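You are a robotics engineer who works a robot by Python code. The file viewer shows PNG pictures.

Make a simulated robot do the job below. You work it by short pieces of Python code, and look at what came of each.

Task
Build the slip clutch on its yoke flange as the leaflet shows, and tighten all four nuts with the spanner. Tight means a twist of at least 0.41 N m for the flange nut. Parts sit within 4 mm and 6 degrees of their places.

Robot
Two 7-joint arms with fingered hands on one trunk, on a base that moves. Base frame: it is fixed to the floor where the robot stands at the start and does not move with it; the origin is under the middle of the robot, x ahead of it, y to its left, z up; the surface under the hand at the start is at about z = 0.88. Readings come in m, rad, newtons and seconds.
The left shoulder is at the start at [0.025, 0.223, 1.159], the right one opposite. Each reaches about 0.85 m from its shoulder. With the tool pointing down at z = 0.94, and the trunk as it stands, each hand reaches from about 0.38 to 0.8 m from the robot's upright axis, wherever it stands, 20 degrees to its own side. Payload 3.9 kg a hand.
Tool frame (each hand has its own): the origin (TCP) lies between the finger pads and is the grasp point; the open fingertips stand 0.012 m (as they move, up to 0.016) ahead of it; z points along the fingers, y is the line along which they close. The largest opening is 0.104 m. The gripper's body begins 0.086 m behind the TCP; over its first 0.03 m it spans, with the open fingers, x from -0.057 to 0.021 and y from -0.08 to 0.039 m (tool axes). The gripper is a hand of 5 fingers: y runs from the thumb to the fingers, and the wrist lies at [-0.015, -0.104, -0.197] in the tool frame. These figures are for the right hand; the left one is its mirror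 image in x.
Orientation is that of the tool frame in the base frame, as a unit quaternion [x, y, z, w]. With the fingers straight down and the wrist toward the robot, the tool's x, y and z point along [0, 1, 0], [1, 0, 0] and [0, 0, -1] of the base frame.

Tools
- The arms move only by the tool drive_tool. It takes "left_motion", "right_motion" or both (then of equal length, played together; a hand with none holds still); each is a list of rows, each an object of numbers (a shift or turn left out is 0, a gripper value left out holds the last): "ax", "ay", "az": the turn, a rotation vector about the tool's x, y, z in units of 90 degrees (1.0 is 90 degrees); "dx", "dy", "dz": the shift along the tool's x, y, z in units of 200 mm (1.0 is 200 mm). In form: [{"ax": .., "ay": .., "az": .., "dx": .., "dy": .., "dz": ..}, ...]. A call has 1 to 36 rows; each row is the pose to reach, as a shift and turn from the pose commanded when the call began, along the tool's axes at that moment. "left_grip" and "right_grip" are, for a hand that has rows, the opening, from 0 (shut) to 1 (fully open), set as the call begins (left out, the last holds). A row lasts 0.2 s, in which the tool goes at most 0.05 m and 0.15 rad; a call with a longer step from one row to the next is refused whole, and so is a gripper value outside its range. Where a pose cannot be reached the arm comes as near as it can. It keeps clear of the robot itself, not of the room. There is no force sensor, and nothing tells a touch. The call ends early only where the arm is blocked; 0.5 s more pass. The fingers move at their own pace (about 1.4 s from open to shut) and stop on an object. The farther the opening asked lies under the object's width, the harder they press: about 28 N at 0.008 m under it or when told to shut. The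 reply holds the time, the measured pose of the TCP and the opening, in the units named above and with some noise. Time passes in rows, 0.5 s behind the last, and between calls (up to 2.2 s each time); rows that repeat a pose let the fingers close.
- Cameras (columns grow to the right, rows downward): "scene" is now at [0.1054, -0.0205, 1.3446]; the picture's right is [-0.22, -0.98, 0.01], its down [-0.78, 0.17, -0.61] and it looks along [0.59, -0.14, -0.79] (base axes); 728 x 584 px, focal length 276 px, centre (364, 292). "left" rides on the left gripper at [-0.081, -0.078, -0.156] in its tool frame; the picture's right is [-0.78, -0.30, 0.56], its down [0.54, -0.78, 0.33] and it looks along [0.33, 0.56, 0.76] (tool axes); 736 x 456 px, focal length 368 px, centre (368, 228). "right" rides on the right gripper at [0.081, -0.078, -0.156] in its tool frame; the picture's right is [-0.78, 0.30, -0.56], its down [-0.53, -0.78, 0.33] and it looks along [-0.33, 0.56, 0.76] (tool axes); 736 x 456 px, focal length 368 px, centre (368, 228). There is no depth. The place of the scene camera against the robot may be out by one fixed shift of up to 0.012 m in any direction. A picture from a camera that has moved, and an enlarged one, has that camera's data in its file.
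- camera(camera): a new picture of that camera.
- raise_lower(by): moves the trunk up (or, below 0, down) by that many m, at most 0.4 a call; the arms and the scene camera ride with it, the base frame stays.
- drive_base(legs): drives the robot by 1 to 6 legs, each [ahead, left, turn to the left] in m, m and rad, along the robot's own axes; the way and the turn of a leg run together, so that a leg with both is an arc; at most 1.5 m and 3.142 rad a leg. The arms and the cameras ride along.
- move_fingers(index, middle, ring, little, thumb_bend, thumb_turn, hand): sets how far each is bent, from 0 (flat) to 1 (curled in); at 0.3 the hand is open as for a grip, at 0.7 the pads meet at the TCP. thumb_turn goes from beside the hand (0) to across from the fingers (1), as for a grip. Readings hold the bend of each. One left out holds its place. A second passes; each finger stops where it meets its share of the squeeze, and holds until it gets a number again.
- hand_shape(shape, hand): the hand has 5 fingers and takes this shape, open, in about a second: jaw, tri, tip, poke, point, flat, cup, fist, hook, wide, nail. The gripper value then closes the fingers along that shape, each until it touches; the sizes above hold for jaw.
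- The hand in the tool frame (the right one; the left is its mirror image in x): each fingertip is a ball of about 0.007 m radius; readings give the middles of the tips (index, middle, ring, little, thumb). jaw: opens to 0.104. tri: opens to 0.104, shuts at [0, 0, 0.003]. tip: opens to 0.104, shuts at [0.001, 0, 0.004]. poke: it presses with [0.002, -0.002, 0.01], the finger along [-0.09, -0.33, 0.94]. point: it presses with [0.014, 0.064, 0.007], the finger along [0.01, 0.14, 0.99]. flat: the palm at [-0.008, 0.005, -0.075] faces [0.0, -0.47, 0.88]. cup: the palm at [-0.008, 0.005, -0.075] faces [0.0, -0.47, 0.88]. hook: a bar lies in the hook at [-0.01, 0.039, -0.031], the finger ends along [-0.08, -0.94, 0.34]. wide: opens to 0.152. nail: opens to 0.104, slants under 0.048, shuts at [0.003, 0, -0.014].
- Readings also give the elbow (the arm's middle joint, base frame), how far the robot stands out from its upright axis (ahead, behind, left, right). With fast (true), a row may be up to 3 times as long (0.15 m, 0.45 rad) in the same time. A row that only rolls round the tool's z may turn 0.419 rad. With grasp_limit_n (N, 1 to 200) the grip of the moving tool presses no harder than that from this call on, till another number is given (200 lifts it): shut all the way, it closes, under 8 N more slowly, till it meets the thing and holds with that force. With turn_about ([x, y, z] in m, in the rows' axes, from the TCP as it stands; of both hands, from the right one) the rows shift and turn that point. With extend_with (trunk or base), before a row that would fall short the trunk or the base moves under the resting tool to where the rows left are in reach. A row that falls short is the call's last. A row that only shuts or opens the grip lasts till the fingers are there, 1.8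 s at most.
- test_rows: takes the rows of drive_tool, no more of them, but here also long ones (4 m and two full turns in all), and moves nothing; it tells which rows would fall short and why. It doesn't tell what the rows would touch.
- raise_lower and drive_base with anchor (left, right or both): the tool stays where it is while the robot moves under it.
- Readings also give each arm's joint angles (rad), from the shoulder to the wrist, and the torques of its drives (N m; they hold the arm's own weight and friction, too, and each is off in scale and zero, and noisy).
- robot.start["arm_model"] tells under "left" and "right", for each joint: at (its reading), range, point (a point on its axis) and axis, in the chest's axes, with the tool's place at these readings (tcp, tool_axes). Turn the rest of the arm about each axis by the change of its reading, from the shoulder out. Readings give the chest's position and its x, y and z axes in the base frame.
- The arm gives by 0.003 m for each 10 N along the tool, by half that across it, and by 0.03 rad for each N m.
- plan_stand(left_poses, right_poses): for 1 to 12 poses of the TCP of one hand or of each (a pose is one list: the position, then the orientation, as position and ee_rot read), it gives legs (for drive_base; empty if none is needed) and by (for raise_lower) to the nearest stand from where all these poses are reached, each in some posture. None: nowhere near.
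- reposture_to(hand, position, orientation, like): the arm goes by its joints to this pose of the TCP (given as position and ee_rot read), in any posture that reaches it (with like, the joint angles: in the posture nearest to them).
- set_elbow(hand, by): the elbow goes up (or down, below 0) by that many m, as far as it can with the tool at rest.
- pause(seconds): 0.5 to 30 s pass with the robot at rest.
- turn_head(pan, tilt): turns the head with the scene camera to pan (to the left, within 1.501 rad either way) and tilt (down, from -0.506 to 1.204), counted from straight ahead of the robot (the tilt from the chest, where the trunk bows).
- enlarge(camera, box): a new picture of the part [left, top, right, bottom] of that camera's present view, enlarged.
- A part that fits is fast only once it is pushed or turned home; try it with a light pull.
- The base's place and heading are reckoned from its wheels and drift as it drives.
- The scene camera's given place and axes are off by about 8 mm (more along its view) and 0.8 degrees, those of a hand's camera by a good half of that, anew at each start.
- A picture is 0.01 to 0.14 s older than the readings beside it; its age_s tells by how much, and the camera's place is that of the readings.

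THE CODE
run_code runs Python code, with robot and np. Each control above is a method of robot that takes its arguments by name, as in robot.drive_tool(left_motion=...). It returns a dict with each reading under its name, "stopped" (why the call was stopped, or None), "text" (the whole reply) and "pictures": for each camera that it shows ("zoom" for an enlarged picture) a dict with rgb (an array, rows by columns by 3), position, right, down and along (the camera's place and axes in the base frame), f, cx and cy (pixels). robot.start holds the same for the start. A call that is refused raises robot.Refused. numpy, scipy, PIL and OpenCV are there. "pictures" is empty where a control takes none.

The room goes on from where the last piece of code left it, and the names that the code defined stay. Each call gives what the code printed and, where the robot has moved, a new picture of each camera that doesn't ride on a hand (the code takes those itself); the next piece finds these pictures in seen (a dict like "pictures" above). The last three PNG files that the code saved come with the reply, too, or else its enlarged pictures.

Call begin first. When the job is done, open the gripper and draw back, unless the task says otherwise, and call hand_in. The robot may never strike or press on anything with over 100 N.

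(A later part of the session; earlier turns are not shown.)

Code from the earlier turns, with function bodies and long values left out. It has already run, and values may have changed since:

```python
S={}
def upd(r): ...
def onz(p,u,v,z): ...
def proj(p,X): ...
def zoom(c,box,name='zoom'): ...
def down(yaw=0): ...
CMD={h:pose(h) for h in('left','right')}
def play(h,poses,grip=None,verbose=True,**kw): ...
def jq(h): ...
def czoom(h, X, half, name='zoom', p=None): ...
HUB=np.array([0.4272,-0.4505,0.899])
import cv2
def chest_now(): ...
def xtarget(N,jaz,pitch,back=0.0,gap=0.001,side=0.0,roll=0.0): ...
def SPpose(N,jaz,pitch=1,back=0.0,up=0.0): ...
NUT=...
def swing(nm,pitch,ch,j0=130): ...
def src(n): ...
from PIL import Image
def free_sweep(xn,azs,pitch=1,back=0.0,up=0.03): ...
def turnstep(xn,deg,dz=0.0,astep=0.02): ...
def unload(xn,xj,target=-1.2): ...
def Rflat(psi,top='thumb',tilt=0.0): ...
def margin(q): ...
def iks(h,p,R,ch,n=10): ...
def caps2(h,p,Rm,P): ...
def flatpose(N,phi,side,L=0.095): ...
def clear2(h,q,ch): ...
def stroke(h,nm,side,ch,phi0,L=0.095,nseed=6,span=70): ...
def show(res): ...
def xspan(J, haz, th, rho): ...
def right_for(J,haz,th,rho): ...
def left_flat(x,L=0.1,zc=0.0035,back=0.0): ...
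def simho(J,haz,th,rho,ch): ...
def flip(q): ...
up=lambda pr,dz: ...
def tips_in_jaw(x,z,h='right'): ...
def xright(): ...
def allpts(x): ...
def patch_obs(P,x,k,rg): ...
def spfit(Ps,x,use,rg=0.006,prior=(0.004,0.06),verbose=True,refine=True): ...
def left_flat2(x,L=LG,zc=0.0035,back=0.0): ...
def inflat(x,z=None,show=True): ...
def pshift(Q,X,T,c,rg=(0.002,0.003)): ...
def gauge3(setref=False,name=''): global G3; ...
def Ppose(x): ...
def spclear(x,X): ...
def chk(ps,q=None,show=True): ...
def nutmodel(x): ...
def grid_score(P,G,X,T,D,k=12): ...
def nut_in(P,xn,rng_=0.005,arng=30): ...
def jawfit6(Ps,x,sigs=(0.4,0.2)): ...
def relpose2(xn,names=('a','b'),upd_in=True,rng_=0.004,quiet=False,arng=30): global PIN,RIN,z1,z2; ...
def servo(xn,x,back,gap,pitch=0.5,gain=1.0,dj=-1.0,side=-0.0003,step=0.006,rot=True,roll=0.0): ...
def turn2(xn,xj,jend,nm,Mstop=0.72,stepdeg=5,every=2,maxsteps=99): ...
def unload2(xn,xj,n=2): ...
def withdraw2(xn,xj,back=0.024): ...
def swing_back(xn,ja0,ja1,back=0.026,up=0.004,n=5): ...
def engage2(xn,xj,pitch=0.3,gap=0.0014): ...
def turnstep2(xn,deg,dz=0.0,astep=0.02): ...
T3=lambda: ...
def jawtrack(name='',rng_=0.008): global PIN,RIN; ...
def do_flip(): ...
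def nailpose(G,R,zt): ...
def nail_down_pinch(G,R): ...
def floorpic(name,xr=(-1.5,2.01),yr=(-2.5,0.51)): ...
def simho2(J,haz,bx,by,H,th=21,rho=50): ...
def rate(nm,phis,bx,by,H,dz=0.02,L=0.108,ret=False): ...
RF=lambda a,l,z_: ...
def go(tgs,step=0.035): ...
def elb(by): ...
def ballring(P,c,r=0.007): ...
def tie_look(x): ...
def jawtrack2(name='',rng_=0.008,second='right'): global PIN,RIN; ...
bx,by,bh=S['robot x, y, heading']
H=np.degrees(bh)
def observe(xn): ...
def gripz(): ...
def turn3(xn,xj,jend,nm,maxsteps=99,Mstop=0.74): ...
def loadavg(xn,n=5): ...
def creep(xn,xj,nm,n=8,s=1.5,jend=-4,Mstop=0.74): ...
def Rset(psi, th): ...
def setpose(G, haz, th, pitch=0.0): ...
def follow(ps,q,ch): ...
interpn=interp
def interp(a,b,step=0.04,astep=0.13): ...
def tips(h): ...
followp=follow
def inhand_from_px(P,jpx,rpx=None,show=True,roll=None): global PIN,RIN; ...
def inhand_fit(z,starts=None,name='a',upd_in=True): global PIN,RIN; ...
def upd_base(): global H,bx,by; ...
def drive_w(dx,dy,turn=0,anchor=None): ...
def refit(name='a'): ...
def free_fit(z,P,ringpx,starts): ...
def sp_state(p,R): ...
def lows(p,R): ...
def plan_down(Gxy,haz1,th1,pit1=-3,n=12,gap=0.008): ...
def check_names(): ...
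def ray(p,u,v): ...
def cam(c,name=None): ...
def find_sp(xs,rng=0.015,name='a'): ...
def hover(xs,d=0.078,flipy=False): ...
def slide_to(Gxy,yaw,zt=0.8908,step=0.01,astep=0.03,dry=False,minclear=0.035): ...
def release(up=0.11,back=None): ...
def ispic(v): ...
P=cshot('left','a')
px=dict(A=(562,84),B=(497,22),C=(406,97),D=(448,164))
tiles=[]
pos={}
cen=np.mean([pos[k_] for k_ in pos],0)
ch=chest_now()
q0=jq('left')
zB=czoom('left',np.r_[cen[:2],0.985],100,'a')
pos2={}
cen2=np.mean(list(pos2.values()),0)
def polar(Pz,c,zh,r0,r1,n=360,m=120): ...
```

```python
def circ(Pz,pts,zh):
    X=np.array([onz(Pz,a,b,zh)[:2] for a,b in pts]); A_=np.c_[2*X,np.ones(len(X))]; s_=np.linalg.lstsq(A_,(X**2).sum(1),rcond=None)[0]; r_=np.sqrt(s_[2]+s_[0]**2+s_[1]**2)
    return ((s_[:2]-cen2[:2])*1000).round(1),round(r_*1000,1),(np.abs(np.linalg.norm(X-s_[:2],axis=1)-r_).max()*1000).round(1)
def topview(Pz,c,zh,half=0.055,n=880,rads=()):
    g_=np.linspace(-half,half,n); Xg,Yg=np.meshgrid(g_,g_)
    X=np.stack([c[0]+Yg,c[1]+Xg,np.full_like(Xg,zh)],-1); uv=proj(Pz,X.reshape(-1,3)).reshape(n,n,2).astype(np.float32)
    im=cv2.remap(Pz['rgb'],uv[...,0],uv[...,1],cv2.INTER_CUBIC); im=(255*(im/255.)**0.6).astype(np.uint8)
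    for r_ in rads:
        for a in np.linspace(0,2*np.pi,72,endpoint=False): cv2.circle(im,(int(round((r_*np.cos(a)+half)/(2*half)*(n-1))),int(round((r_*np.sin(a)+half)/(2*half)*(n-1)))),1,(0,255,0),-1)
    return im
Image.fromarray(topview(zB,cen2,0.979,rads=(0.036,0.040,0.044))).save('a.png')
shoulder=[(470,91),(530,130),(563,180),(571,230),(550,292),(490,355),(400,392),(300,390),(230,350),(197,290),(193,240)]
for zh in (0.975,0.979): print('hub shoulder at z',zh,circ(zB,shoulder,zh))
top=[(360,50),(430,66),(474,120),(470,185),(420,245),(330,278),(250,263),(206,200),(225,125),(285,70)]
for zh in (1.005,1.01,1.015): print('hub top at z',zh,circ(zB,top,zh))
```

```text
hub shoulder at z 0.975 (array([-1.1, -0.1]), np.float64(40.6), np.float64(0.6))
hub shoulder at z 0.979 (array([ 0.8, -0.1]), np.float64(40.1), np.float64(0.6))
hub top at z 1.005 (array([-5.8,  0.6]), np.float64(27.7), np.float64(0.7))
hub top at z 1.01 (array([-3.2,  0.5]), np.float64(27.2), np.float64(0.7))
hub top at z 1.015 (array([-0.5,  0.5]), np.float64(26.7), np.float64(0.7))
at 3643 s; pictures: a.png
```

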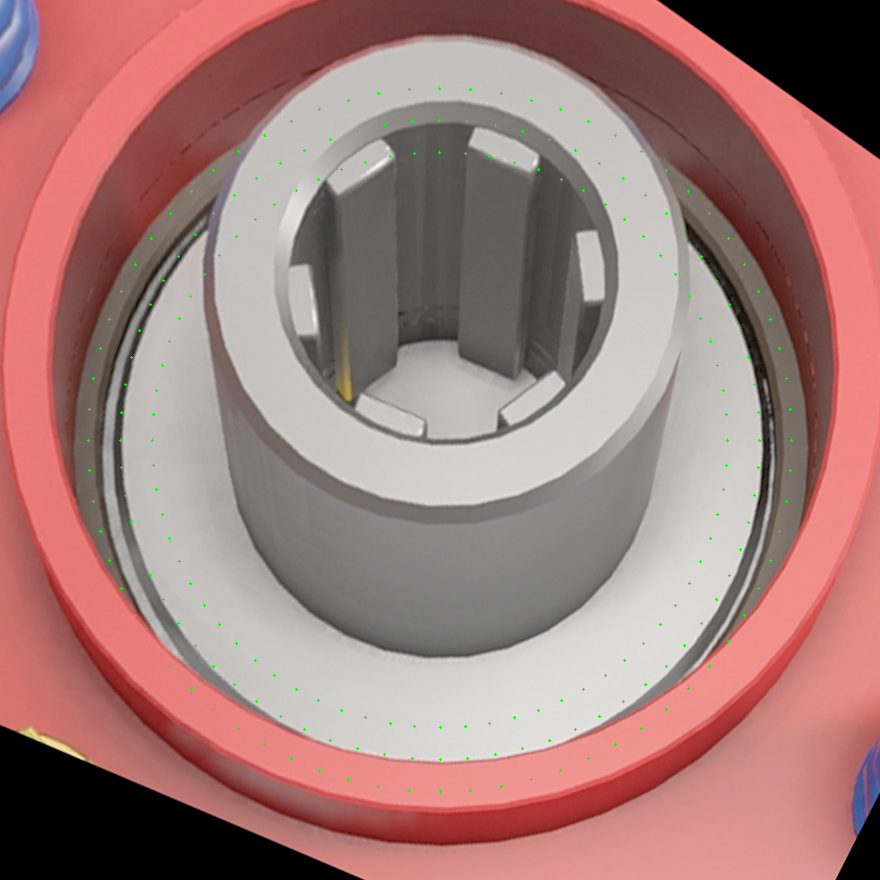

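```python
upd_base(); go([(np.array([0.68,-0.30,1.15]),down(H)),(RF(0.44,0.20,1.15),down(H))])
drive_w(0.17,0.02)
upd(robot.hand_shape(shape='jaw',hand='left')); upd(robot.hand_shape(shape='jaw',hand='right'))
play('left',[CMD['left']]*6,grip=1.0,verbose=False); play('right',[CMD['right']]*6,grip=1.0,verbose=False)
upd(robot.pause(seconds=2))
print(S['left_position'],S['left_width'],S['right_position'],S['right_width'],S['robot x, y, heading'])
P=cam('scene',''); uu=proj(P,np.array([0.55,-0.05,0.95]))
zoom('scene',[uu[0]-140,uu[1]-100,uu[0]+140,uu[1]+124],'a')
uu=proj(P,np.r_[cen2[:2],0.97]); zoom('scene',[uu[0]-60,uu[1]-48,uu[0]+60,uu[1]+48],'b')
```

```text
every row is in reach
 clutch 0.109 leaflet 0.175 [ 1.49  0.87 -0.96  2.11  1.17 -1.8   1.05] [1.0443, -0.5047, 1.201]
stopped None [1.3861, 0.0008, -3.011] t 3647.2 left [0.9809, -0.2536, 1.151]
[0.979, -0.2527, 1.1495] 0.0974 [1.034, 0.3865, 1.1997] 0.098 [1.386, 0.0008, -3.011]
at 3659 s; pictures: scene, a.png, b.png
```

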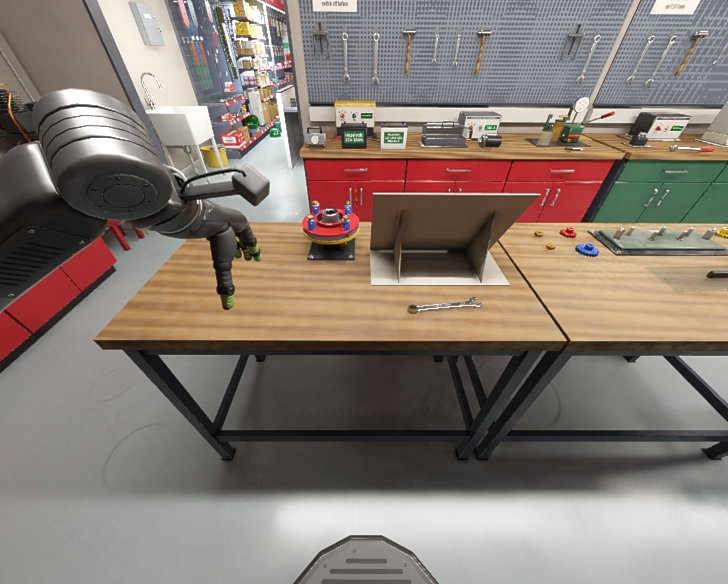

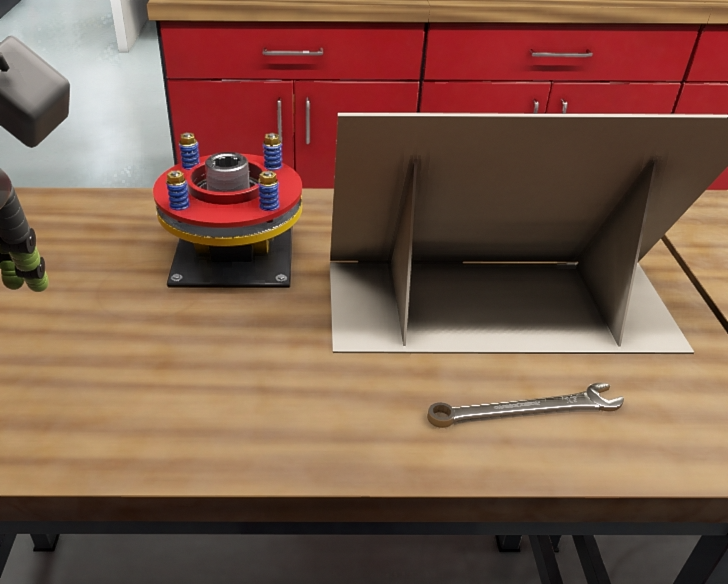

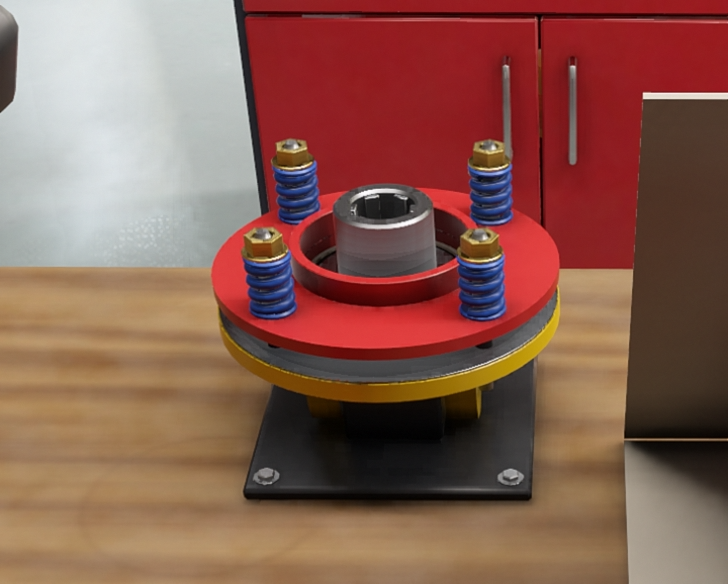

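Request:
hand_in()

```text
Handed in.
```

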